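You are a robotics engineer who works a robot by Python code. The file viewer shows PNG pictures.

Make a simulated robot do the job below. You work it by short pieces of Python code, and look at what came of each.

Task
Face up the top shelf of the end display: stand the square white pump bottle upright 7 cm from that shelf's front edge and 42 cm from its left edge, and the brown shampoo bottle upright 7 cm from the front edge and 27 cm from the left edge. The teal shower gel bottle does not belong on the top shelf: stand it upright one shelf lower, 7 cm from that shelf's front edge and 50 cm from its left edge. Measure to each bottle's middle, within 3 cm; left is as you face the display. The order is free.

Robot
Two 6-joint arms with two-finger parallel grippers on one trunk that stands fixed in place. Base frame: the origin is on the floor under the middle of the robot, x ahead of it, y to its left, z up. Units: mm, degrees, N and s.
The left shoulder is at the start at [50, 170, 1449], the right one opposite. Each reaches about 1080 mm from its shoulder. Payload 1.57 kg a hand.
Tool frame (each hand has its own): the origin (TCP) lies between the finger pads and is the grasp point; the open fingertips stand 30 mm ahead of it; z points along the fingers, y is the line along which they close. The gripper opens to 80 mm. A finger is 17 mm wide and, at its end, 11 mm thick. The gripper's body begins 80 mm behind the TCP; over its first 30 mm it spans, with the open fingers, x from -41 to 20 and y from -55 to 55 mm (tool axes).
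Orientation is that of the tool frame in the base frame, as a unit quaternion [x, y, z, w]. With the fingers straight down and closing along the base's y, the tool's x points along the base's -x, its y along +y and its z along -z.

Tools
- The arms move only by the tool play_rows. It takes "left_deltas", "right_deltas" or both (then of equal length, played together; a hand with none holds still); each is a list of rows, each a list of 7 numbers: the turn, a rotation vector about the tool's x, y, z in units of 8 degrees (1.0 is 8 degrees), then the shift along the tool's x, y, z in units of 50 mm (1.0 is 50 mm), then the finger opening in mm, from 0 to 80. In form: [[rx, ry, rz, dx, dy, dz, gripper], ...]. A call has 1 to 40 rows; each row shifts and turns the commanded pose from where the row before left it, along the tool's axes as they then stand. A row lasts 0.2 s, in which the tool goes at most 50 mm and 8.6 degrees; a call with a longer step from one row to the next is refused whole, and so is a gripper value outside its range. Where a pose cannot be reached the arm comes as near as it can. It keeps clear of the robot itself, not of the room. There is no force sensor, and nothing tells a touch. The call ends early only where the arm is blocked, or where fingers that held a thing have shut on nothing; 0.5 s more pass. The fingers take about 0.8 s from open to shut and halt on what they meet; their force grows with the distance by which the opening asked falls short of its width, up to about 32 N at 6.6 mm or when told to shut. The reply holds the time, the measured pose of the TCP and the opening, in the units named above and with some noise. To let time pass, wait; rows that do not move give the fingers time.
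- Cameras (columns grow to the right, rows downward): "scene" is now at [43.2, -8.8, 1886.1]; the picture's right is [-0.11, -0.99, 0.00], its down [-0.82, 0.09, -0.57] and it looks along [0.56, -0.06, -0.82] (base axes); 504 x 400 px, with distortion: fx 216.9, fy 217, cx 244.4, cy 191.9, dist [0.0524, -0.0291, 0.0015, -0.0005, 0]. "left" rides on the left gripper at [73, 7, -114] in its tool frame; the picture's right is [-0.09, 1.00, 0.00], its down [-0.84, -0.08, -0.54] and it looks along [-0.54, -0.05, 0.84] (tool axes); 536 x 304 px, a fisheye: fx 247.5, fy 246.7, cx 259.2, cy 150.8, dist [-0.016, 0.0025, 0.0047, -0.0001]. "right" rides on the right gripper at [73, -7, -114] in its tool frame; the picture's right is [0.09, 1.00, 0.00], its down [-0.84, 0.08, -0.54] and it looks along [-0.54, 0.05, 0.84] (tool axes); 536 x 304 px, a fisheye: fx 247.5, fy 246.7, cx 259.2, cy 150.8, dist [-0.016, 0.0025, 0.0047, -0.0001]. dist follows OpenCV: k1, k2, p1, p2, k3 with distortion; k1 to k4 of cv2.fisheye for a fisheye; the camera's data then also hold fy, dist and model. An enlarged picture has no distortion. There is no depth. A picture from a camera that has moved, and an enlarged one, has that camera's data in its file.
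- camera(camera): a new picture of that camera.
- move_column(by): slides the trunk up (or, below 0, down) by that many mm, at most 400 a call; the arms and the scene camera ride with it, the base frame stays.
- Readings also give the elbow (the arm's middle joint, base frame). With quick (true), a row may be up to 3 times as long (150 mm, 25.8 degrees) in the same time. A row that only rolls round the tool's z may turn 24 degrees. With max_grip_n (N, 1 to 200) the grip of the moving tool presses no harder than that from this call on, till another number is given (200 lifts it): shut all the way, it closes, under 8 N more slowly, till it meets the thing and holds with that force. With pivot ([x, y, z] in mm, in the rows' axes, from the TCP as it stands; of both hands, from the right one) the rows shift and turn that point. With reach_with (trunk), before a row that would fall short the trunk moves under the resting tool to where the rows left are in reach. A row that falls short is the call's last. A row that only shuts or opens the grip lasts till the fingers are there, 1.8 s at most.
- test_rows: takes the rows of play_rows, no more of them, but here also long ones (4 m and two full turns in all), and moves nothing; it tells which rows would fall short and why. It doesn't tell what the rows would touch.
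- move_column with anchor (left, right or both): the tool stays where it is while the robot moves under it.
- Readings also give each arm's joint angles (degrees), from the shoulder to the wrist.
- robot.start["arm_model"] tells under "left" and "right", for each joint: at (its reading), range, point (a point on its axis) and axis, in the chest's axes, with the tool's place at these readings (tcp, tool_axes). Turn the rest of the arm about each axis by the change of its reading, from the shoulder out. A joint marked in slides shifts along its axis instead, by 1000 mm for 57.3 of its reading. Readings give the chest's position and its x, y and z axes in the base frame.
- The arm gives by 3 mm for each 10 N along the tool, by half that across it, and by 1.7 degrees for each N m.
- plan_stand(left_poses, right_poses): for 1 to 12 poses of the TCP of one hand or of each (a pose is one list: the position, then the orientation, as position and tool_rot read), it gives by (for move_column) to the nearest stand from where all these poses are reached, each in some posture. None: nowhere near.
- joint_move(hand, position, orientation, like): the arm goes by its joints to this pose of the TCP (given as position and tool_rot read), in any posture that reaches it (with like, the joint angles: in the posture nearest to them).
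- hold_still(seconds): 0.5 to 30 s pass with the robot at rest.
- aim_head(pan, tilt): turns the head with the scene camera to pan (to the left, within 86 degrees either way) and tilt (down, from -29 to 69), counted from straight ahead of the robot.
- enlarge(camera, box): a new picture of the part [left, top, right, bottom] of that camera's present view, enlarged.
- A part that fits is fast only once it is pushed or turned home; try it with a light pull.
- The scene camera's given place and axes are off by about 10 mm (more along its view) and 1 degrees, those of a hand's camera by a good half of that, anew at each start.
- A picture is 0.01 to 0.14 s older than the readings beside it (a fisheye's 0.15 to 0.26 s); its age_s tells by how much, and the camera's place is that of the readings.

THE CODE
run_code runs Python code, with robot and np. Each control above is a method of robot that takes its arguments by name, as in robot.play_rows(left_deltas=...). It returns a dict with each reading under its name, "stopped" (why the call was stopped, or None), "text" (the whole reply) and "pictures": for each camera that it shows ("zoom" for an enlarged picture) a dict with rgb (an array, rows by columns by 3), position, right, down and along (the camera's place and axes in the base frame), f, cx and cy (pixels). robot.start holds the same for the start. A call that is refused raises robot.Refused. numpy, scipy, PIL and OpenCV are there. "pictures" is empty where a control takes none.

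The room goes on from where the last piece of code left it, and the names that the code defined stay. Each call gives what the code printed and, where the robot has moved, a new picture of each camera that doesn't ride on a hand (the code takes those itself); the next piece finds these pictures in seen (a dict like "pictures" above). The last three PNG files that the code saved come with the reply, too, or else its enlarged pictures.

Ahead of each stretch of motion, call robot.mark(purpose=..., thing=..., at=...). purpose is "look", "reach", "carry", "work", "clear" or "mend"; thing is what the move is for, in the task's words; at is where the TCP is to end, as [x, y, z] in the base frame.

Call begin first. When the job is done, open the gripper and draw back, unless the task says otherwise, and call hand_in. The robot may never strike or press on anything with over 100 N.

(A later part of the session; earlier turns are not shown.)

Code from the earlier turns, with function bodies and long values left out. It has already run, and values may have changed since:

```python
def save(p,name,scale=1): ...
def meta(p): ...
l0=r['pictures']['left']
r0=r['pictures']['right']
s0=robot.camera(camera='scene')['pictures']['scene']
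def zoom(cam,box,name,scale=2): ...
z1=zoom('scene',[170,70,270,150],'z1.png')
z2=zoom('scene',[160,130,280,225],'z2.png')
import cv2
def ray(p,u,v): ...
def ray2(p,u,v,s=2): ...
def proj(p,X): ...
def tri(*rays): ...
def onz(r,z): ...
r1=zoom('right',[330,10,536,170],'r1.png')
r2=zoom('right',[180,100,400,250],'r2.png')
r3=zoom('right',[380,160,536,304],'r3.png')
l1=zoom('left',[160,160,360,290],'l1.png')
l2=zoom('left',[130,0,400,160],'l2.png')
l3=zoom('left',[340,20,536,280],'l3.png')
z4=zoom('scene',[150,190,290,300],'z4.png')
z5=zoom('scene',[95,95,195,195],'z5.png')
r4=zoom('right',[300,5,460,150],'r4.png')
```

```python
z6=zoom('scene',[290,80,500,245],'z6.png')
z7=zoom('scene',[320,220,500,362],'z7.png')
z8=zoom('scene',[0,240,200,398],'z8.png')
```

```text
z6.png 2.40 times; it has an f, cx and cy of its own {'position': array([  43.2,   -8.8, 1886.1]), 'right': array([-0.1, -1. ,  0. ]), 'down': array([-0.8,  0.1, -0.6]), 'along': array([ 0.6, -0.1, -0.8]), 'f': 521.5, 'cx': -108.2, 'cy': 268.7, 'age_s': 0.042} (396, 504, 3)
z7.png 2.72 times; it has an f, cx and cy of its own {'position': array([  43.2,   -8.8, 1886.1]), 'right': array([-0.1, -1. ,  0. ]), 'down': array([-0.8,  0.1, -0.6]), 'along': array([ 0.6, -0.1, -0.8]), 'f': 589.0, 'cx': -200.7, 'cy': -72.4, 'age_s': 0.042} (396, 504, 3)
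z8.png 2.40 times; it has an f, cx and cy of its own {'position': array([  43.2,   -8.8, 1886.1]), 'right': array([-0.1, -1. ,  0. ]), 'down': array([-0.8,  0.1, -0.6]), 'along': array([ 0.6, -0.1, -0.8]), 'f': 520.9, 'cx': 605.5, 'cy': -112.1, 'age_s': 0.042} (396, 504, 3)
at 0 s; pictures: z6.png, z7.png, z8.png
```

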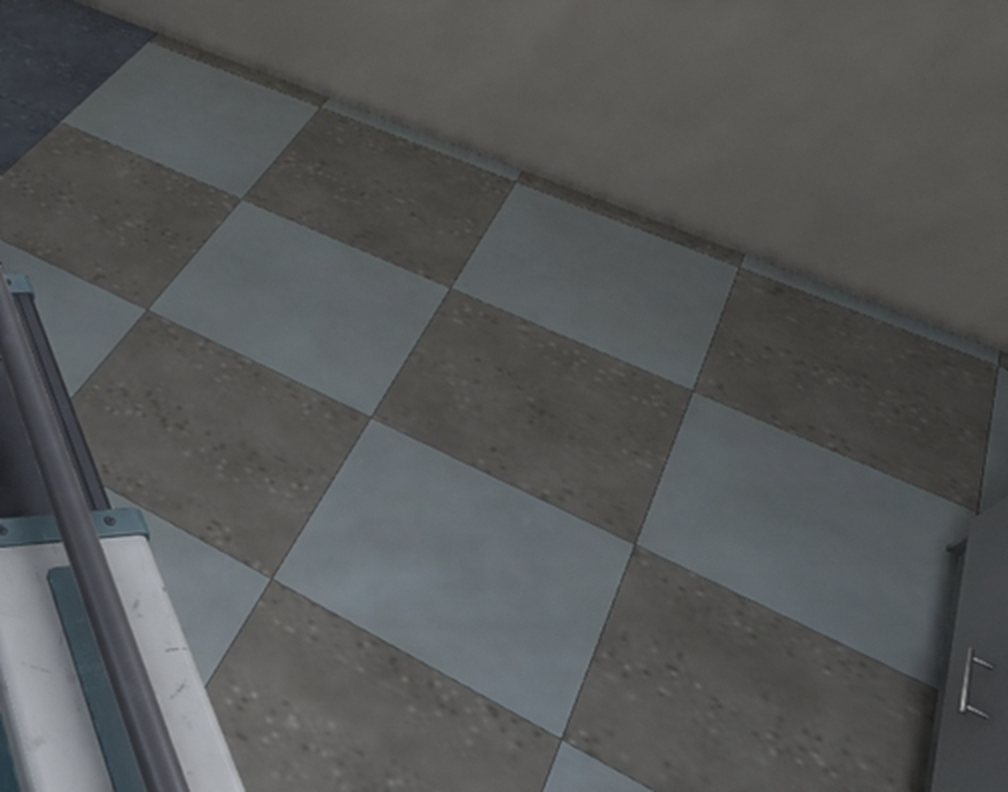

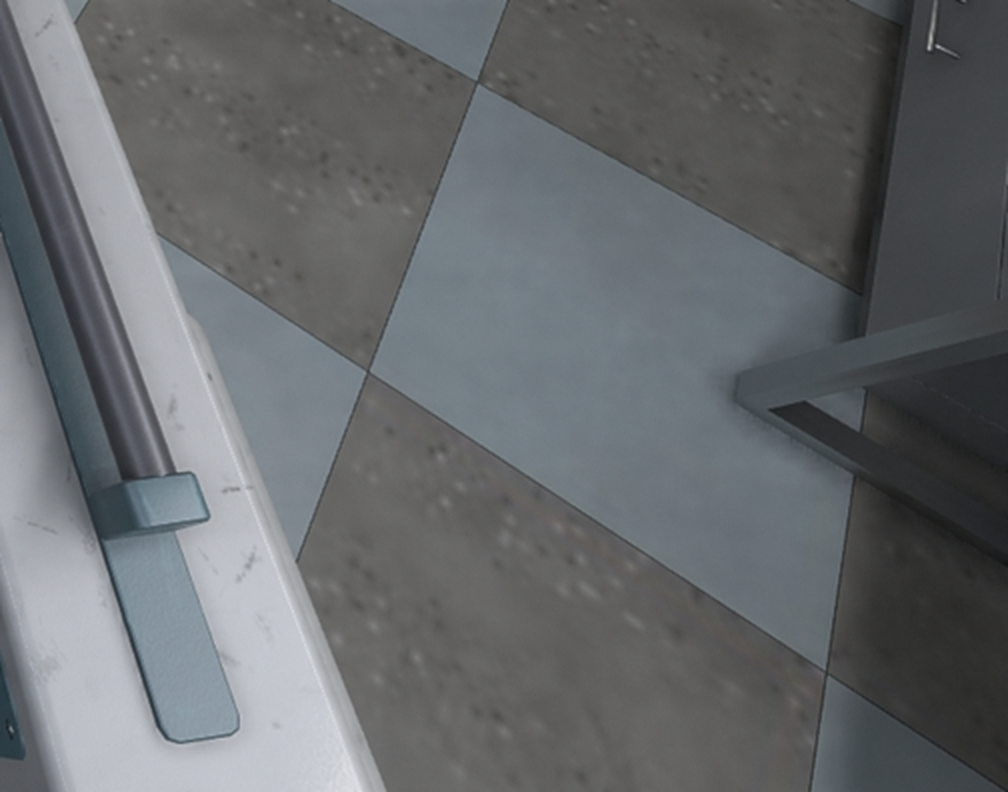

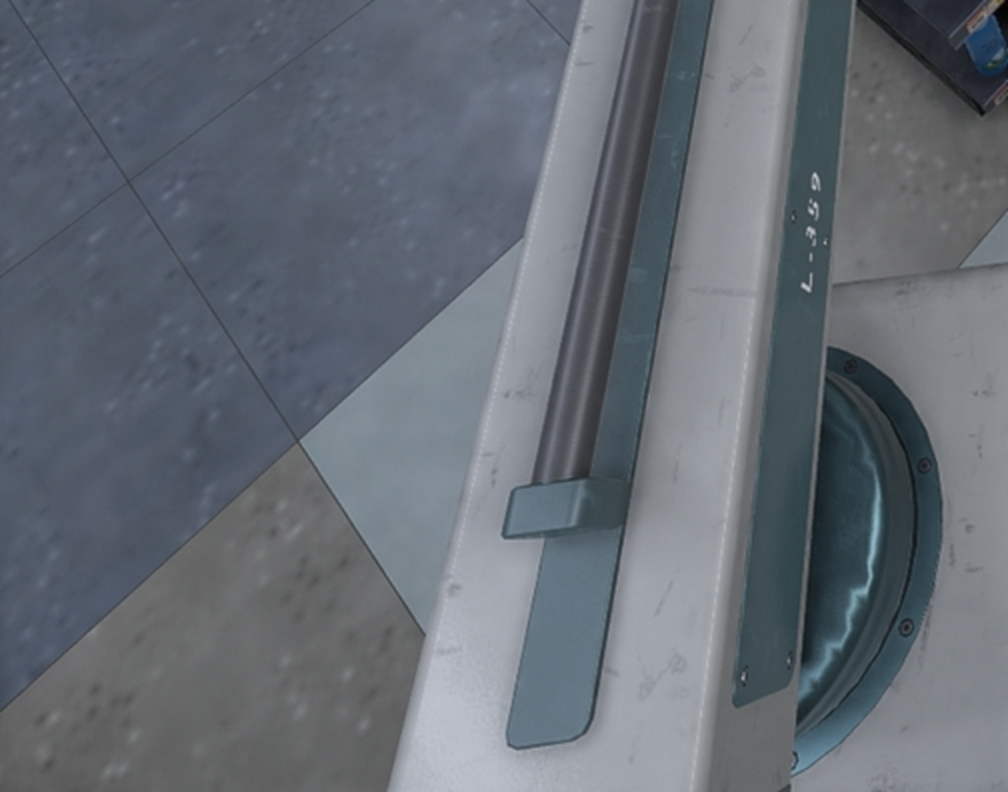

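```python
from scipy.spatial.transform import Rotation as Rot
from scipy.optimize import least_squares
for n in 'z0 z1 z2 z3 z4 z5 z6 z7 z8 s0'.split(): globals()[n]['cam']='scene'
for n in 'l0 l1 l2 l3'.split(): globals()[n]['cam']='left'
for n in 'r0 r1 r2 r3 r4'.split(): globals()[n]['cam']='right'
fl=[(l3,506,378),(r1,585,378),(r4,31,383),(z4,549,462),(l2,418,356),(z4,832,133),(z2,881,651),(r2,182,103),(l2,230,650),(l3,443,476),(r1,492,464),(l3,607,222),(r1,722,252),(l3,374,255),(r1,491,221),(l3,328,399),(r1,395,358),(l2,98,853),(l3,297,490),(r1,330,447),(l3,163,286),(r1,242,193),(l3,161,417),(r1,189,335),(l3,166,63),(r1,937,61),
(z6,241,199),(z6,451,288),(z6,693,391),(z6,148,309),(z6,371,417),(z6,635,543),(z6,272,578),(z6,562,738),(z7,478,82),(z7,368,372),(z7,827,673),(z8,298,441)]
def subpix(p,u,v):
    g=cv2.cvtColor(p['rgb'],cv2.COLOR_RGB2GRAY); c=np.array([[[(u+.5)/2-.5,(v+.5)/2-.5]]],np.float32)
    return c.ravel()
obs=[]
for p,u,v in fl:
    X=onz(ray2(p,u,v),0); d=X[:2]-[717,43]
    i=(d@[.707,-.707])/600; j=(d@[.707,.707])/600
    print(p['cam'],u,v,X,round(i,2),round(j,2))
    obs.append((p,u,v,('floor',round(i),round(j))))
```

```text
left 506 378 [722.2  41.8   0. ] 0.01 0.0
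right 585 378 [711.2  45.3   0. ] -0.01 -0.0
right 31 383 [708.9  49.    0. ] -0.02 -0.0
scene 549 462 [697.1  77.2   0. ] -0.06 0.02
left 418 356 [722.8  43.2   0. ] 0.01 0.01
scene 832 133 [1117.2 -342.1    0. ] 0.93 0.02
scene 881 651 [1115.6 -339.4    0. ] 0.92 0.02
right 182 103 [1132.4 -375.3    0. ] 0.98 -0.0
left 230 650 [1149.8 -379.4    0. ] 1.01 0.01
left 443 476 [1142.8 -376.9    0. ] 1.0 0.01
right 492 464 [1143.2 -375.7    0. ] 1.0 0.01
left 607 222 [295.2 469.6   0. ] -1.0 0.01
right 722 252 [277.6 470.3   0. ] -1.02 -0.01
left 374 255 [ 296.9 -383.1    0. ] 0.01 -1.0
right 491 221 [ 281.1 -376.9    0. ] -0.02 -1.01
left 328 399 [ 727.3 -805.8    0. ] 1.01 -0.99
right 395 358 [ 715.2 -796.9    0. ] 0.99 -0.99
left 98 853 [1575.  -805.4    0. ] 2.01 0.01
left 297 490 [ 1145.7 -1228.7     0. ] 2.0 -0.99
right 330 447 [ 1132.  -1212.6     0. ] 1.97 -0.99
left 163 286 [  301.4 -1232.4     0. ] 1.01 -1.99
right 242 193 [  296.6 -1216.2     0. ] 0.99 -1.98
left 161 417 [  725.5 -1656.7     0. ] 2.01 -1.99
right 189 335 [  714.5 -1642.1     0. ] 1.98 -1.99
left 166 63 [-123.7 -808.4    0. ] 0.01 -1.99
right 937 61 [-140.2  898.9    0. ] -2.02 -0.0
scene 241 199 [ 2351.4 -1564.9     0. ] 3.82 0.03
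scene 451 288 [ 1936.7 -1983.4    -0. ] 3.83 -0.95
scene 693 391 [ 1524.5 -2397.3    -0. ] 3.83 -1.92
scene 148 309 [ 1947.1 -1166.7     0. ] 2.87 0.02
scene 371 417 [ 1530.1 -1582.8     0. ] 2.87 -0.96
scene 635 543 [ 1117.7 -2001.9     0. ] 2.88 -1.94
scene 272 578 [ 1117.3 -1178.      0. ] 1.91 -0.97
scene 562 738 [  701.3 -1600.2     0. ] 1.92 -1.95
scene 478 82 [  700.7 -1600.4     0. ] 1.92 -1.96
scene 368 372 [  278.5 -1190.6     0. ] 0.94 -1.97
scene 827 673 [ -139.9 -1614.5     0. ] 0.94 -2.96
scene 298 441 [ 262.5 1370.     0. ] -2.1 1.03
at 0 s; pictures: none, as the robot has not moved
```

```python
CAMS=['scene','left','right']
ERR={c:np.zeros(6) for c in CAMS}
def corr(p,err=None):
    e=(err or ERR)[p['cam']]
    R=np.stack([p['right'],p['down'],p['along']],1).astype(float)
    U,_,Vt=np.linalg.svd(R); R=U@Vt
    q=dict(p); R2=R@Rot.from_rotvec(np.radians(e[:3])).as_matrix()
    q['position']=np.array(p['position'])+R@e[3:]
    q['right'],q['down'],q['along']=R2.T
    return q
# shelf-structured points: ('S', a, b, z) each a number or a parameter name
def S(a,b,z): return ('S',a,b,z)
obs2=[
(l3,657,232,S(0,0,'zt1')),(r1,1066,307,S(0,0,'zt1')),
(r4,764,254,S(0,0,'zt2')),(z4,210,267,S(0,0,'zt2')),(l2,658,167,S(0,0,'zt2')),
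(r4,444,296,S(0,0,'zt3')),(z4,281,412,S(0,0,'zt3')),
(r2,58,563,S('W',0,'zt2')),(r2,136,363,S('W',0,'zt3')),(z2,882,324,S('W',0,'zt3')),
(r1,984,348,S('l1a',0,'lt')),(z2,104,503,S('l1a',0,'lt')),(r4,979,507,S('l1b',0,'lb')),(z2,235,453,S('l1b',0,'lb')),(z2,223,409,S('l1b',0,'lt')),
(r4,1007,579,S('l2a',0,'lt')),(r4,898,561,S('l2a',0,'lb')),(r4,669,771,S('l2b',0,'lt')),(r4,602,732,S('l2b',0,'lb')),
(z2,252,384,S('l2a',0,'lt')),(z2,264,424,S('l2a',0,'lb')),(z2,360,298,S('l2b',0,'lt')),(z2,368,340,S('l2b',0,'lb')),
(r4,665,775,S('l3a',0,'lt')),(r4,597,735,S('l3a',0,'lb')),(r4,394,929,S('l3b',0,'lt')),(r4,352,881,S('l3b',0,'lb')),
(r2,962,345,S('l3b',0,'lt')),(r2,915,294,S('l3b',0,'lb')),(z2,464,212,S('l3b',0,'lt')),(z2,468,255,S('l3b',0,'lb')),
(r2,882,391,S('l4a',0,'lt')),(r2,839,340,S('l4a',0,'lb')),(r2,652,525,S('l4b',0,'lt')),(r2,632,466,S('l4b',0,'lb')),
(z2,494,187,S('l4a',0,'lt')),(z2,498,231,S('l4a',0,'lb')),(z2,583,112,S('l4b',0,'lt')),(z2,585,160,S('l4b',0,'lb')),
(r2,514,603,S('l5a',0,'lt')),(r2,505,541,S('l5a',0,'lb')),(r2,341,704,S('l5b',0,'lt')),(r2,341,640,S('l5b',0,'lb')),
(z1,672,663,S('l5a',0,'lt')),(z1,673,716,S('l5a',0,'lb')),
(l1,343,381,S('w1a','w1b','zs1')),(z1,361,685,S('w1a','w1b','zs1')),
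(r3,603,480,S('wna','wnb','wnz')),(z1,227,328,S('wna','wnb','wnz')),
(r3,885,546,S('ama','amb','amz')),(z1,91,324,S('ama','amb','amz')),
(z1,230,759,('B',784.6,124.2,1196.8)),(z1,784,720,('B',785.9,-124.2,1197.4)),
(l3,944,622,S('t1a','t1b','t1z')),(z5,338,287,S('t1a','t1b','t1z')),
(l3,803,650,S('t2a','t2b','t2z')),(z5,481,251,S('t2a','t2b','t2z')),
(l3,835,677,S('t3a','t3b','t3z')),(z5,417,212,S('t3a','t3b','t3z')),
(l3,941,641,S('t4a','t4b','t4z')),(z5,320,263,S('t4a','t4b','t4z')),
]
PAR=dict(fx=717,fy=43,fth=-45,sx=632,sy=280,sth=-45,zt1=1050,zt2=750,zt3=450,W=900,lt=1040,lb=1005,zs1=1050)
def shelf2base(a,b,z,P=None):
    P=P or PAR; t=np.radians(P['sth'])
    return np.array([P['sx']+a*np.cos(t)-b*np.sin(t),P['sy']+a*np.sin(t)+b*np.cos(t),z])
def base2shelf(X,P=None):
    P=P or PAR; t=np.radians(P['sth']); dx=X[0]-P['sx']; dy=X[1]-P['sy']
    return np.array([dx*np.cos(t)+dy*np.sin(t),-dx*np.sin(t)+dy*np.cos(t),X[2]])
def point(k,P):
    if k[0]=='floor':
        t=np.radians(P['fth']); a,b=k[1]*600,k[2]*600
        return np.array([P['fx']+a*np.cos(t)-b*np.sin(t),P['fy']+a*np.sin(t)+b*np.cos(t),0])
    v=[P[x] if isinstance(x,str) else x for x in k[1:]]
    return shelf2base(*v,P) if k[0]=='S' else np.array(v)
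def bundle(O,verbose=True):
    for p,u,v,k in O:
        if k[0]=='S':
            for i,x in enumerate(k[1:]):
                if isinstance(x,str) and x not in PAR: PAR[x]=base2shelf(onz(ray2(p,u,v),1100))[i]
    names=list(PAR)
    def unpack(x): return {c:x[6*i:6*i+6] for i,c in enumerate(CAMS)},dict(zip(names,x[18:]))
    def res(x):
        E,P=unpack(x); out=[]; cache={}
        for p,u,v,k in O:
            if id(p) not in cache: cache[id(p)]=corr(p,E)
            uv=proj(cache[id(p)],point(k,P))[0]
            out+=list(((uv+.5)*2-.5-[u,v])/(1.5+p['f']/1000))
        for c in CAMS:
            s=1 if c=='scene' else .55
            out+=list(E[c][:3]/(0.7*s))+list(E[c][3:]/(8*s))
        return np.array(out)
    x0=np.concatenate([ERR[c] for c in CAMS]+[[PAR[n] for n in names]])
    sol=least_squares(res,x0,loss='soft_l1',x_scale='jac')
    E,P=unpack(sol.x); ERR.update(E); PAR.update(P)
    r=res(sol.x)[:2*len(O)].reshape(-1,2)
    print('rms',np.sqrt((r**2).mean()))
    for o,e in zip(O,r):
        if np.abs(e).max()>1.8: print(o[0]['cam'],o[1:],e)
    print({c:np.round(ERR[c],2).tolist() for c in CAMS}); print({k:round(float(v),1) for k,v in PAR.items()})
bundle(obs+obs2)
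```

```text
rms 0.6512014218631741
scene (235, 453, ('S', 'l1b', 0, 'lb')) [-0.3 -2. ]
right (898, 561, ('S', 'l2a', 0, 'lb')) [-3.1 -1.2]
right (669, 771, ('S', 'l2b', 0, 'lt')) [ 2.7 -0.7]
scene (585, 160, ('S', 'l4b', 0, 'lb')) [ 0.5 -2.5]
scene (672, 663, ('S', 'l5a', 0, 'lt')) [0.1 1.9]
{'scene': [0.8, 0.94, -0.21, 0.79, 8.84, 8.06], 'left': [0.14, 0.01, 0.05, -4.38, -4.63, -1.17], 'right': [0.04, -0.3, -0.2, 1.05, 5.58, 0.3]}
{'fx': 714.2, 'fy': 41.2, 'fth': -44.9, 'sx': 632.6, 'sy': 274.1, 'sth': -44.9, 'zt1': 1052.2, 'zt2': 746.0, 'zt3': 442.9, 'W': 902.5, 'lt': 1046.7, 'lb': 1010.4, 'zs1': 1059.3, 'l1a': 44.9, 'l1b': 132.8, 'l2a': 156.3, 'l2b': 246.1, 'l3a': 248.1, 'l3b': 338.3, 'l4a': 366.9, 'l4b': 456.6, 'l5a': 519.0, 'l5b': 609.0, 'w1a': 388.8, 'w1b': 114.9, 'wna': 368.5, 'wnb': 143.8, 'wnz': 1275.4, 'ama': 306.1, 'amb': 161.2, 'amz': 1298.7, 't1a': 68.5, 't1b': 262.6, 't1z': 1238.7, 't2a': 136.0, 't2b': 225.5, 't2z': 1239.5, 't3a': 134.6, 't3b': 283.1, 't3z': 1238.9, 't4a': 73.8, 't4b': 287.3, 't4z': 1238.6}
at 0 s; pictures: none, as the robot has not moved
```

```python
def zoom(cam,box,name,scale=2):
    r=robot.enlarge(camera=cam,box=box); p=dict(r['pictures']['zoom']); p['cam']=cam; save(p,name,scale); print(name,r['text'][:12],p['f'],p['cx'],p['cy']); return p
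def R2(p,u,v): return ray2(corr(p),u,v)
def sz(p,u,v,z): return base2shelf(onz(R2(p,u,v),z))
def st(*a):
    X,e=tri(*[R2(*x) for x in a]); return base2shelf(X),e
def sb(p,u,v,b):
    o,d=R2(p,u,v); o2=base2shelf(o); d2=base2shelf(o+d)-o2; return o2+d2*(b-o2[1])/d2[1]
def sa(p,u,v,a):
    o,d=R2(p,u,v); o2=base2shelf(o); d2=base2shelf(o+d)-o2; return o2+d2*(a-o2[0])/d2[0]
for z in (1048,1055):
    print(z)
    print('white',sz(l1,343,381,z),sz(l1,479,443,z),sz(l1,262,460,z),'|',sz(z1,361,685,z),sz(z1,283,646,z),sz(z1,428,640,z))
    print('teal',sz(z1,484,716,z),sz(z1,441,698,z),sz(z1,533,682,z))
    print('brown',sz(l1,680,308,z),sz(l1,633,345,z),sz(l1,765,345,z),sz(z1,142,728,z),sz(z1,172,705,z),sz(r3,408,100,z),sz(r3,445,82,z))
    print('jar',sz(z1,560,534,z),sz(z1,643,470,z))
    print('back',sz(l1,850,688,z),sz(l1,1060,560,z),sz(r3,580,182,z),sz(z1,590,141,z),sz(z5,251,487,z))
    print('left edge',sz(l2,913,0,z),sz(l2,972,97,z),sz(z5,400,612,z))
    print('tube',sz(l2,655,385,z),sz(l2,833,168,z))
print('tube top',sz(l2,864,723,1239),sz(l3,790,340,1239),sz(l3,1063,167,1239),sz(l3,853,426,1239))
z9=zoom('scene',[182,88,244,150],'z9.png')
z10=zoom('scene',[150,25,275,115],'z10.png')
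```

```text
1048
white [ 399.5  120.2 1048. ] [ 393.7  179.1 1048. ] [ 454.8  119.9 1048. ] | [ 396.6  124.6 1048. ] [ 392.3  181.6 1048. ] [ 448.   121.6 1048. ]
teal [ 421.3   54.4 1048. ] [ 417.    82.8 1048. ] [ 459.3   51.9 1048. ]
brown [ 295.1  191.4 1048. ] [ 318.5  190.5 1048. ] [ 288.4  227.1 1048. ] [ 295.7  192.9 1048. ] [ 318.8  193.9 1048. ] [ 312.8  202.4 1048. ] [ 284.6  199.8 1048. ]
jar [ 567.3  126.1 1048. ] [ 646.   127.4 1048. ]
back [ 413.9  414.7 1048. ] [ 294.7  411.5 1048. ] [ 222.3  413.7 1048. ] [ 913.   399.1 1048. ] [   1.8  398.1 1048. ]
left edge [  -1.9   22.1 1048. ] [  -1.5   51.9 1048. ] [  -1.8  232.9 1048. ]
tube [ 106.2   33.  1048. ] [  33.4   33.8 1048. ]
1055
white [ 393.  117. 1055.] [ 387.4  174.5 1055. ] [ 447.   116.7 1055. ] | [ 391.4  118.3 1055. ] [ 387.1  174.8 1055. ] [ 442.4  115.4 1055. ]
teal [ 415.8   48.7 1055. ] [ 411.6   76.8 1055. ] [ 453.5   46.3 1055. ]
brown [ 291.1  186.4 1055. ] [ 314.   185.6 1055. ] [ 284.6  221.3 1055. ] [ 291.3  186.  1055. ] [ 314.3  187.  1055. ] [ 314.4  191.7 1055. ] [ 286.9  189.1 1055. ]
jar [ 560.6  119.7 1055. ] [ 638.7  121.  1055. ]
back [ 407.1  404.4 1055. ] [ 290.8  401.3 1055. ] [ 226.1  397.9 1055. ] [ 903.4  390.5 1055. ] [  -0.1  389.4 1055. ]
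left edge [   1.2   21.3 1055. ] [   1.7   50.3 1055. ] [  -3.7  225.6 1055. ]
tube [ 106.8   31.9 1055. ] [  35.8   32.7 1055. ]
tube top [ 132.6   57.6 1239. ] [  71.7   43.2 1239. ] [  14.9   59.3 1239. ] [  67.3   88.2 1239. ]
z9.png 6.46 times;  1400.5 453.5 664.8
z10.png 4.08 times;  884.4 379.7 686.8
at 0 s; pictures: z9.png, z10.png
```

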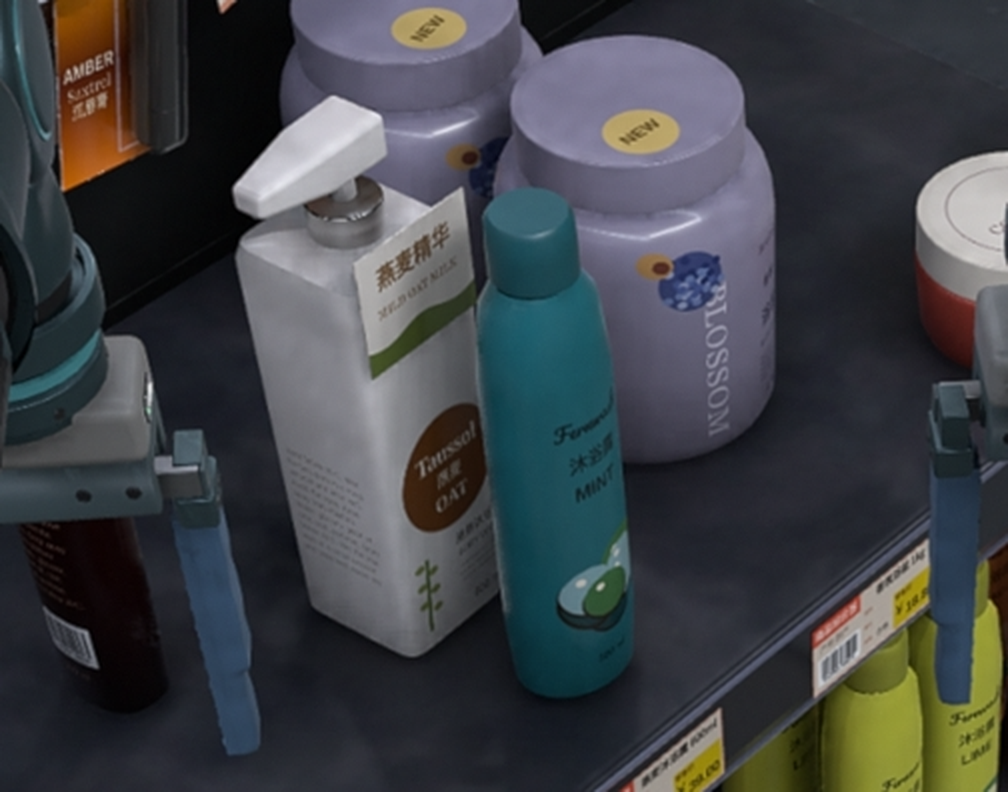

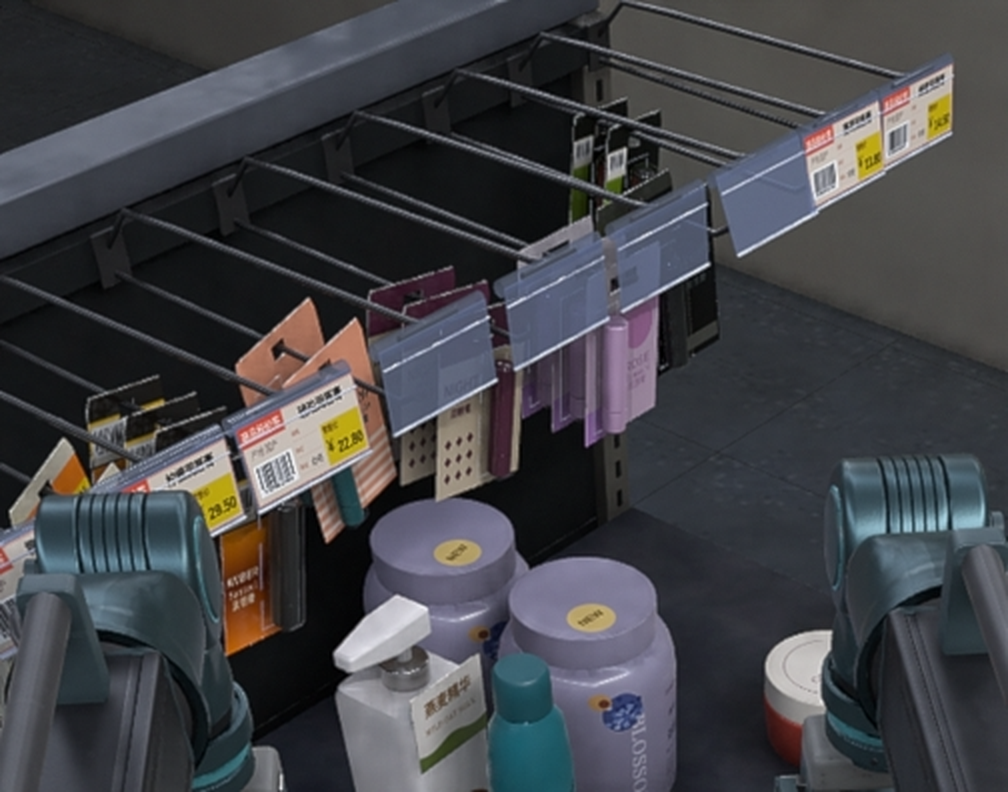

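```python
r5=zoom('right',[425,185,470,240],'r5.png')
r6=zoom('right',[455,245,497,290],'r6.png')
l4=zoom('left',[265,182,345,275],'l4.png')
```

```text
r5.png 4.95 times;  1224.0 -986.4 -157.4
r6.png 1.34 times;  332.5 -177.2 -177.2
l4.png 4.77 times;  1181.0 17.7 -150.6
at 0 s; pictures: r5.png, r6.png, l4.png
```

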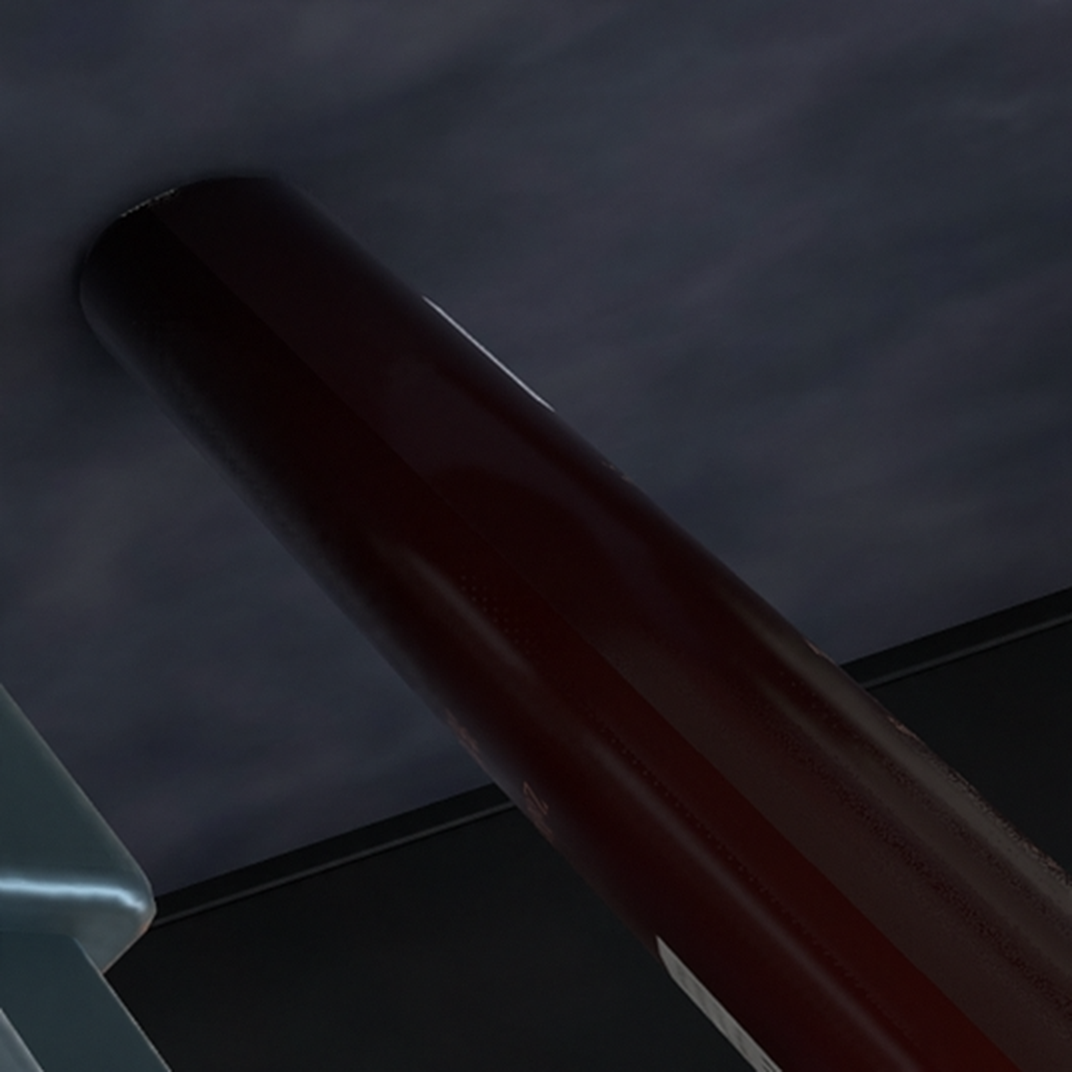

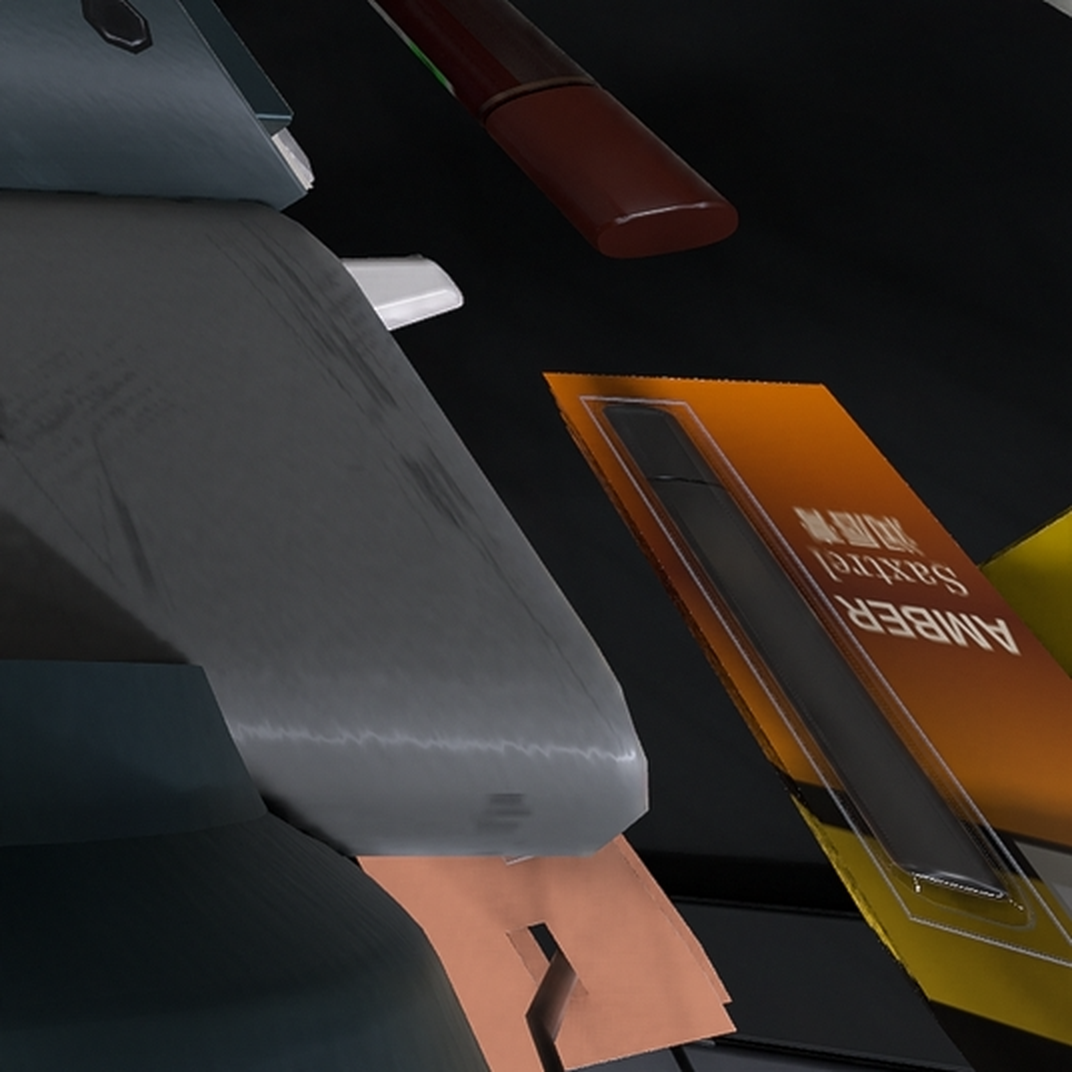

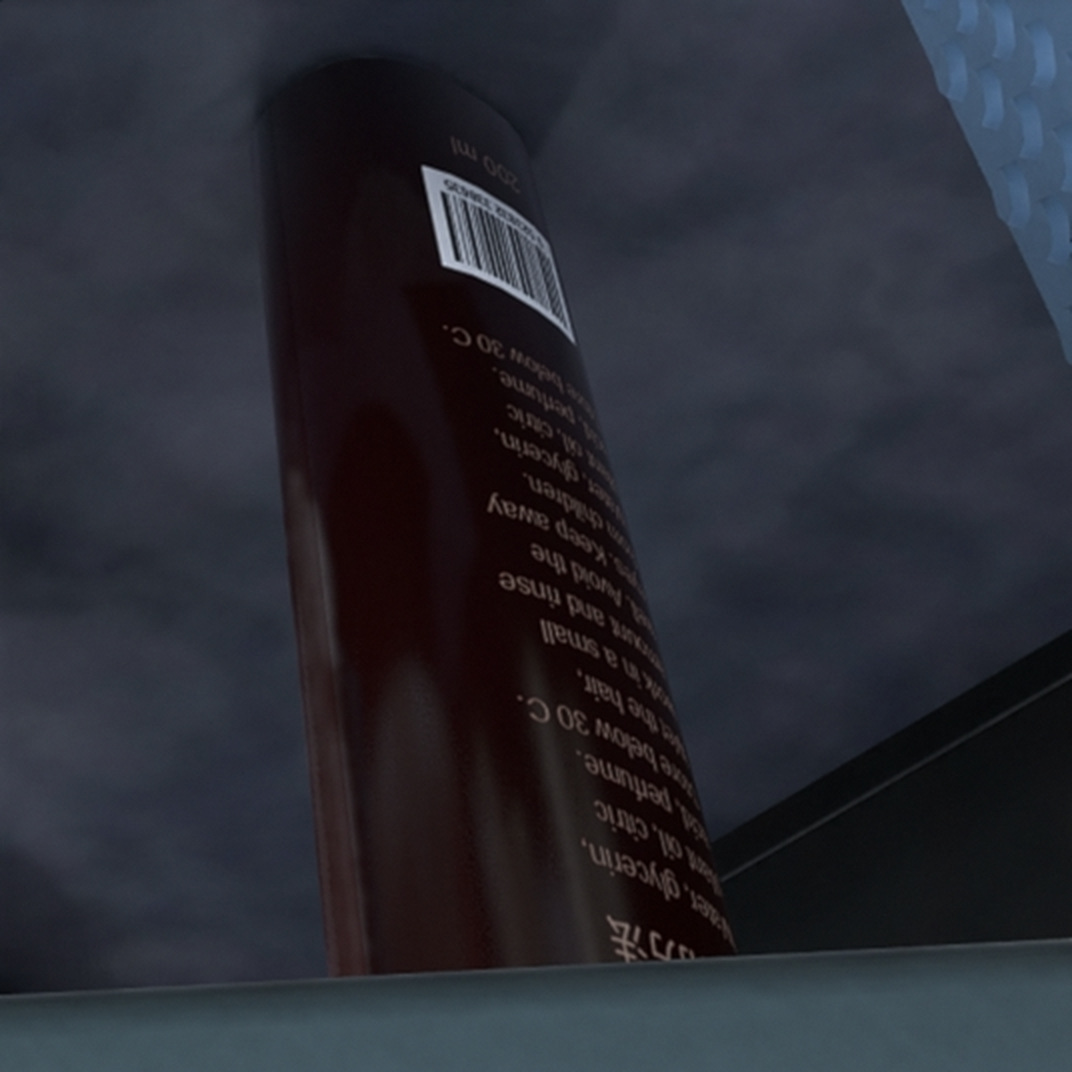

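```python
print('cams',[base2shelf(corr(p)['position']) for p in (s0,l0,r0)])
print('brown top',sb(r6,668,230,213),sb(r6,598,243,213),sb(r6,738,217,213),'capline',sb(r6,482,122,213),sb(r6,597,84,213))
print('brown edges',sb(r5,659,940,215),sb(r5,900,720,211),sb(r5,100,335,215),sb(r5,427,298,211))
print('brown base l4',[sz(l4,u,v,1050) for u,v in [(255,120),(300,72),(360,56),(430,72),(490,108),(527,150)]])
print('brown base r5',[sz(r5,u,v,1050) for u,v in [(80,290),(100,232),(150,200),(210,179),(270,178)]])
print('teal base',[sz(z9,u,v,1050) for u,v in [(517,680),(560,698),(600,688),(632,660)]])
for b in (64,70,76): print('teal top',sb(z9,527,210,b),sb(z9,483,220,b+12),sb(z9,571,205,b-12))
print('white top',sb(z9,345,110,148),sb(z9,345,200,148),'card',sb(z9,354,262,116),sb(z9,463,187,116),sb(z9,372,378,116),'shoulder',sb(z9,238,245,178))
print('jar lid',[sb(z9,628,97,b) for b in (160,175,190)])
print('red base',[sz(z2,u,v,744) for u,v in [(500,450),(533,425),(440,499),(470,480)]])
print('lime base',[sz(z2,u,v,744) for u,v in [(655,268),(682,281),(711,255),(592,232),(617,243)]])
print('amber',sb(r6,543,373,161),sb(r6,822,385,161))
print('hook base',sb(z10,118,272,400),sb(z10,125,210,390),sb(z10,246,160,390),sb(z10,357,114,390))
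for b in (80,100,120,140): print(b,'hook label',sb(z10,235,434,b),sb(z10,350,372,b),sb(z10,256,516,b),sb(z10,370,453,b),sb(z10,408,321,b))
print('peach card',sb(z10,328,543,200),sb(z10,438,502,200))
```

```text
cams [array([-219.3, -618.8, 1874.4]), array([ 130.4,  -13.2, 1339.3]), array([ 382.7, -253.5, 1344.2])]
brown top [ 297.1  213.  1255.2] [ 317.   213.  1255.4] [ 278.4  213.  1255.1] capline [ 318.2  213.  1216.3] [ 277.4  213.  1213.1]
brown edges [ 316.8  215.  1157.8] [ 277.6  211.  1144.1] [ 316.9  215.  1052.1] [ 278.7  211.  1069.3]
brown base l4 [array([ 314.1,  186.2, 1050. ]), array([ 301.8,  184.8, 1050. ]), array([ 293.1,  189.9, 1050. ]), array([ 288.4,  201.1, 1050. ]), array([ 287.7,  214.2, 1050. ]), array([ 290.4,  225.7, 1050. ])]
brown base r5 [array([ 315.8,  204.7, 1050. ]), array([ 309.3,  192.5, 1050. ]), array([ 300.9,  189.9, 1050. ]), array([ 292.1,  191.1, 1050. ]), array([ 284.6,  197. , 1050. ])]
teal base [array([ 412.6,   76.9, 1050. ]), array([ 415.9,   55. , 1050. ]), array([ 431.4,   45.9, 1050. ]), array([ 453.4,   47.1, 1050. ])]
teal top [ 435.3   64.  1267.8] [ 423.9   76.  1264.5] [ 446.3   52.  1269.3]
teal top [ 441.    70.  1262.5] [ 429.5   82.  1259.2] [ 452.3   58.  1263.9]
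teal top [ 446.8   76.  1257.2] [ 435.    88.  1253.9] [ 458.2   64.  1258.5]
white top [ 427.5  148.  1278.7] [ 420.4  148.  1244.9] card [ 393.2  116.  1245.8] [ 452.6  116.  1247.6] [ 392.7  116.  1195.1] shoulder [ 389.   178.  1228.9]
jar lid [array([ 593.3,  160. , 1203. ]), array([ 609. ,  175. , 1190.1]), array([ 624.7,  190. , 1177.1])]
red base [array([370.3,  28.4, 744. ]), array([405.2,  24.8, 744. ]), array([306.2,  32.4, 744. ]), array([334. ,  26.8, 744. ])]
lime base [array([596.8,  56.4, 744. ]), array([599.6,  29.4, 744. ]), array([638.5,  28.9, 744. ]), array([595.3, 124.9, 744. ]), array([598.8,  99.9, 744. ])]
amber [ 361.6  161.  1290.5] [ 307.   161.  1298.4]
hook base [ 458.5  400.  1381.8] [ 467.4  390.  1415.4] [ 562.   390.  1414.9] [ 656.1  390.  1414.5]
80 hook label [ 285.4   80.  1454.9] [ 359.    80.  1456.1] [ 286.9   80.  1415.3] [ 363.1   80.  1415.6] [ 400.2   80.  1465.3]
100 hook label [ 299.8  100.  1442.9] [ 375.6  100.  1444.1] [ 301.4  100.  1402.1] [ 379.8  100.  1402.4] [ 417.9  100.  1453.6]
120 hook label [ 314.3  120.  1430.9] [ 392.1  120.  1432.1] [ 315.9  120.  1389. ] [ 396.5  120.  1389.3] [ 435.6  120.  1441.8]
140 hook label [ 328.7  140.  1418.9] [ 408.7  140.  1420.2] [ 330.4  140.  1375.8] [ 413.2  140.  1376.2] [ 453.4  140.  1430.1]
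peach card [ 420.3  200.  1300.4] [ 510.7  200.  1287.7]
at 0 s; pictures: none, as the robot has not moved
```

```python
ST=dict(robot.start)
def upd(r):
    for k,v in r.items():
        if k!='pictures': ST[k]=v
    return r
def pose(h): return np.array(ST[h+'_position'],float),Rot.from_quat(ST[h+'_tool_rot'])
def horiz(dirdeg,pitch=0):
    t=np.radians(PAR['sth']+dirdeg); p=np.radians(pitch)
    z=np.array([np.cos(t)*np.cos(p),np.sin(t)*np.cos(p),-np.sin(p)]); x=np.array([np.cos(t)*np.sin(p),np.sin(t)*np.sin(p),np.cos(p)])
    return Rot.from_matrix(np.stack([x,np.cross(z,x),z],1))
def rows_from(p0,R0,poses,grips):
    out=[]
    if np.isscalar(grips): grips=[grips]*len(poses)
    for (p,R),g in zip(poses,grips):
        out.append([*(np.degrees((R0.inv()*R).as_rotvec())/8),*(R0.inv().apply(p-p0)/50),g]); p0,R0=p,R
    return [[float(x) for x in r] for r in out]
def ease(n,ramp=3):
    v=np.minimum(1,np.minimum(np.arange(1,n+1),np.arange(n,0,-1))/ramp); return np.cumsum(v)/v.sum()
def bez(P,t):
    P=[np.array(p,float) for p in P]
    while len(P)>1: P=[(1-t)*a+t*b for a,b in zip(P,P[1:])]
    return P[0]
def slerp(R0,R1,t): return R0*Rot.from_rotvec(t*(R0.inv()*R1).as_rotvec())
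def status():
    for h in ('left','right'):
        p,R=pose(h); z=R.apply([0,0,1]); y=R.apply([0,1,0])
        print(h,p,'shelf',base2shelf(p),'dir %.1f pitch %.1f roll %.1f'%(np.degrees(np.arctan2(z[1],z[0]))-PAR['sth'],-np.degrees(np.arcsin(z[2])),np.degrees(np.arcsin(y[2]))),'open',ST[h+'_opening'],ST[h+'_joint angles'])
    print('chest',ST['chest position'],'t',ST['t'],'stopped',ST['stopped'])
pR,RR=pose('right'); pL,RL=pose('left')
w0=pR-RR.apply([0,0,220]); R1=horiz(90); w1=shelf2base(441,-50-220,w0[2])
N=20; s=ease(N)
PR=[(w0+(w1-w0)*t+slerp(RR,R1,t).apply([0,0,220]),slerp(RR,R1,t)) for t in s]
Lc=[pL,[765,70,pL[2]],[520,110,pL[2]],[450,280,pL[2]]]
PL=[(bez(Lc,t),RL) for t in s]
rowsR=rows_from(pR,RR,PR,80); rowsL=rows_from(pL,RL,PL,80)
for (a,Ra),(b,_) in zip(PR,PL): print(base2shelf(a),Ra.apply([0,0,10]),b,base2shelf(b+[8,55,0]))
print(np.abs(rowsL).max(0), np.linalg.norm(np.array(rowsR)[:,:3],axis=1).max()*8)
print(robot.test_rows(left_deltas=rowsL,right_deltas=rowsR)['text'])
print(robot.test_rows(right_deltas=[[0,0,0,0,0,.2,80]]*20)['text'])
print(robot.test_rows(right_deltas=[[0,0,0,0,0,.2,80]]*20,left_deltas=[[0,0,0,0,0,.2,80]]*20)['text'])
```

```text
[ 421.  -198.4 1227.5] [ -0.1   0.3 -10. ] [ 791.3  164.3 1226.8] [ 156.8   78.8 1226.8]
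[ 407.6 -194.1 1228.6] [-0.4  1.  -9.9] [ 786.5  154.4 1226.8] [ 160.4   68.4 1226.8]
[ 388.7 -186.1 1232.3] [-0.6  2.  -9.8] [ 776.2  141.6 1226.8] [ 162.1   52.1 1226.8]
[ 371.4 -176.5 1238.4] [-0.8  3.  -9.5] [ 762.8  131.4 1226.8] [ 159.8   35.4 1226.8]
[ 356.2 -165.6 1246.6] [-0.8  4.  -9.1] [ 746.5  123.8 1226.8] [ 153.6   18.5 1226.8]
[ 343.5 -153.5 1256.9] [-0.7  5.  -8.7] [ 727.9  118.7 1226.8] [ 144.     1.8 1226.8]
[ 333.4 -140.8 1269.1] [-0.5  5.8 -8.1] [ 707.2  116.2 1226.8] [ 131.2  -14.6 1226.8]
[ 326.3 -127.6 1282.9] [-0.2  6.6 -7.5] [ 685.   116.2 1226.8] [ 115.4  -30.3 1226.8]
[ 322.2 -114.4 1297.9] [ 0.1  7.3 -6.8] [ 661.5  118.7 1226.8] [  97.   -45.1 1226.8]
[ 321.4 -101.6 1314. ] [ 0.6  7.9 -6.1] [ 637.3  123.7 1226.8] [  76.3  -58.7 1226.8]
[ 323.7  -89.4 1330.7] [ 1.2  8.4 -5.3] [ 612.6  131.2 1226.8] [  53.6  -70.7 1226.8]
[ 329.2  -78.2 1347.8] [ 1.8  8.7 -4.5] [ 588.   141.2 1226.8] [  29.1  -81.  1226.8]
[ 337.8  -68.3 1364.8] [ 2.5  8.9 -3.8] [ 563.8  153.7 1226.8] [   3.1  -89.3 1226.8]
[ 349.3  -60.  1381.4] [ 3.3  9.  -3. ] [ 540.4  168.6 1226.8] [ -24.   -95.2 1226.8]
[ 363.5  -53.6 1397.3] [ 4.   8.9 -2.3] [ 518.3  186.  1226.8] [ -51.9  -98.5 1226.8]
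[ 380.2  -49.2 1412.2] [ 4.8  8.6 -1.6] [ 497.8  205.9 1226.8] [ -80.5  -98.9 1226.8]
[ 398.9  -47.1 1425.6] [ 5.6  8.2 -1. ] [ 479.3  228.2 1226.8] [-109.3  -96.2 1226.8]
[ 419.3  -47.3 1437.5] [ 6.3  7.7 -0.5] [ 463.2  252.9 1226.8] [-138.1  -90.  1226.8]
[ 433.6  -48.8 1444.3] [ 6.8  7.3 -0.1] [ 454.1  270.7 1226.8] [-157.2  -83.9 1226.8]
[ 441.   -50.  1447.4] [ 7.1  7.1 -0. ] [ 450.   280.  1226.8] [-166.6  -80.2 1226.8]
[ 0.   0.   0.   0.5  0.5  0.  80. ] 8.250202278206107
every row is in reach
right hand would fall short: row 1, 2, 3, 4, 5, 6, 7, 8, 9, 10, 11, 12, 13, 14, 15, 16, 17, 18, 19, 20 (row 1: the arm can't take that pose from this posture; short by 10.0 mm and 0.0 degrees; the last pose is in reach with the trunk moved by -200.0 mm; with reach_with the robot looks for a place from which the rows are in reach)
left hand would fall short: row 1, 2, 3, 4, 5, 6, 7, 8, 9, 10, 11, 12, 13, 14, 15, 16, 17, 18, 19, 20 (row 1: the arm can't take that pose from this posture; short by 10.0 mm and 0.0 degrees; the last pose is in reach with the trunk moved by -200.0 mm; with reach_with the robot looks for a place from which the rows are in reach)
right hand would fall short: row 1, 2, 3, 4, 5, 6, 7, 8, 9, 10, 11, 12, 13, 14, 15, 16, 17, 18, 19, 20 (row 1: the arm can't take that pose from this posture; short by 10.0 mm and 0.0 degrees; the last pose is in reach with the trunk moved by -200.0 mm; with reach_with the robot looks for a place from which the rows are in reach)
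at 0 s; pictures: scene
```

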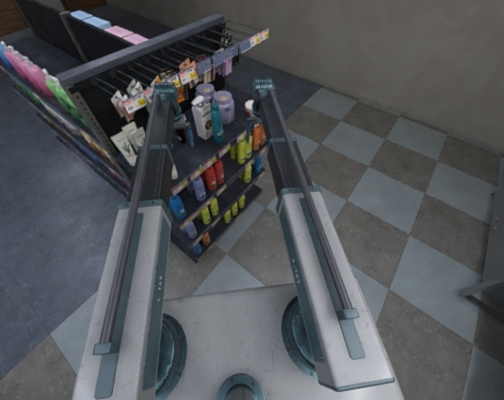

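```python
Lc=[pL,[790,60,pL[2]],[520,100,pL[2]],[450,280,pL[2]]]
PL=[(bez(Lc,t),RL) for t in s]; rowsL=rows_from(pL,RL,PL,80)
robot.mark(purpose='reach',thing='teal shower gel bottle',at=shelf2base(441,70,1165).tolist())
r=upd(robot.play_rows(left_deltas=rowsL,right_deltas=rowsR)); print(r['text']); status()
def cam(c,name=None,scale=2):
    p=dict(robot.camera(camera=c)['pictures'][c]); p['cam']=c
    if name: save(p,name,scale)
    return p
ra=cam('right','ra.png')
ra1=zoom('right',[150,0,370,200],'ra1.png')
za=zoom('scene',[100,70,280,212],'za.png')
```

```text
t: 5.3
left_position: [448.8, 282.3, 1227.4]
left_tool_rot: [0.0, 1.0, -0.001, 0.0]
left_opening: 80.3
left_joint angles: [15.6, 0.0, 0.1, 0.7, 0.0, -89.9, -15.6]
left_elbow: [351.5, 256.2, 1447.6]
right_position: [905.7, -72.0, 1447.8]
right_tool_rot: [0.652, 0.273, 0.653, -0.27]
right_opening: 79.7
right_joint angles: [4.8, 0.0, 7.7, 9.6, 90.1, -50.2, 89.7]
right_elbow: [651.3, -219.0, 1452.3]
left joints allow a turn about the tool's z of: [0.0, 0.0]
right joints allow a turn about the tool's z of: [80.0, -260.0]
trunk travel left (down, up): [-954.0, 16.0]
chest position: [1.0, -0.1, 1449.0]
chest axes: [[1.0, 0.0, -0.0012], [0.0, 1.0, -0.0001], [0.0012, 0.0001, 1.0]]
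head pan, tilt: [-6.3, 55.3]
left [ 448.8  282.3 1227.4] shelf [-135.9 -124.  1227.4] dir -45.1 pitch 89.9 roll -0.1 open 80.3 [15.6, 0.0, 0.1, 0.7, 0.0, -89.9, -15.6]
right [ 905.7  -72.  1447.8] shelf [ 437.8  -52.4 1447.8] dir 90.1 pitch 0.0 roll 0.3 open 79.7 [4.8, 0.0, 7.7, 9.6, 90.1, -50.2, 89.7]
chest [1.0, -0.1, 1449.0] t 5.3 stopped None
ra1.png 1.93 times;  478.1 265.6 400.3
za.png 2.82 times;  610.9 401.5 339.1
at 5 s; pictures: scene, ra.png, ra1.png, za.png
```

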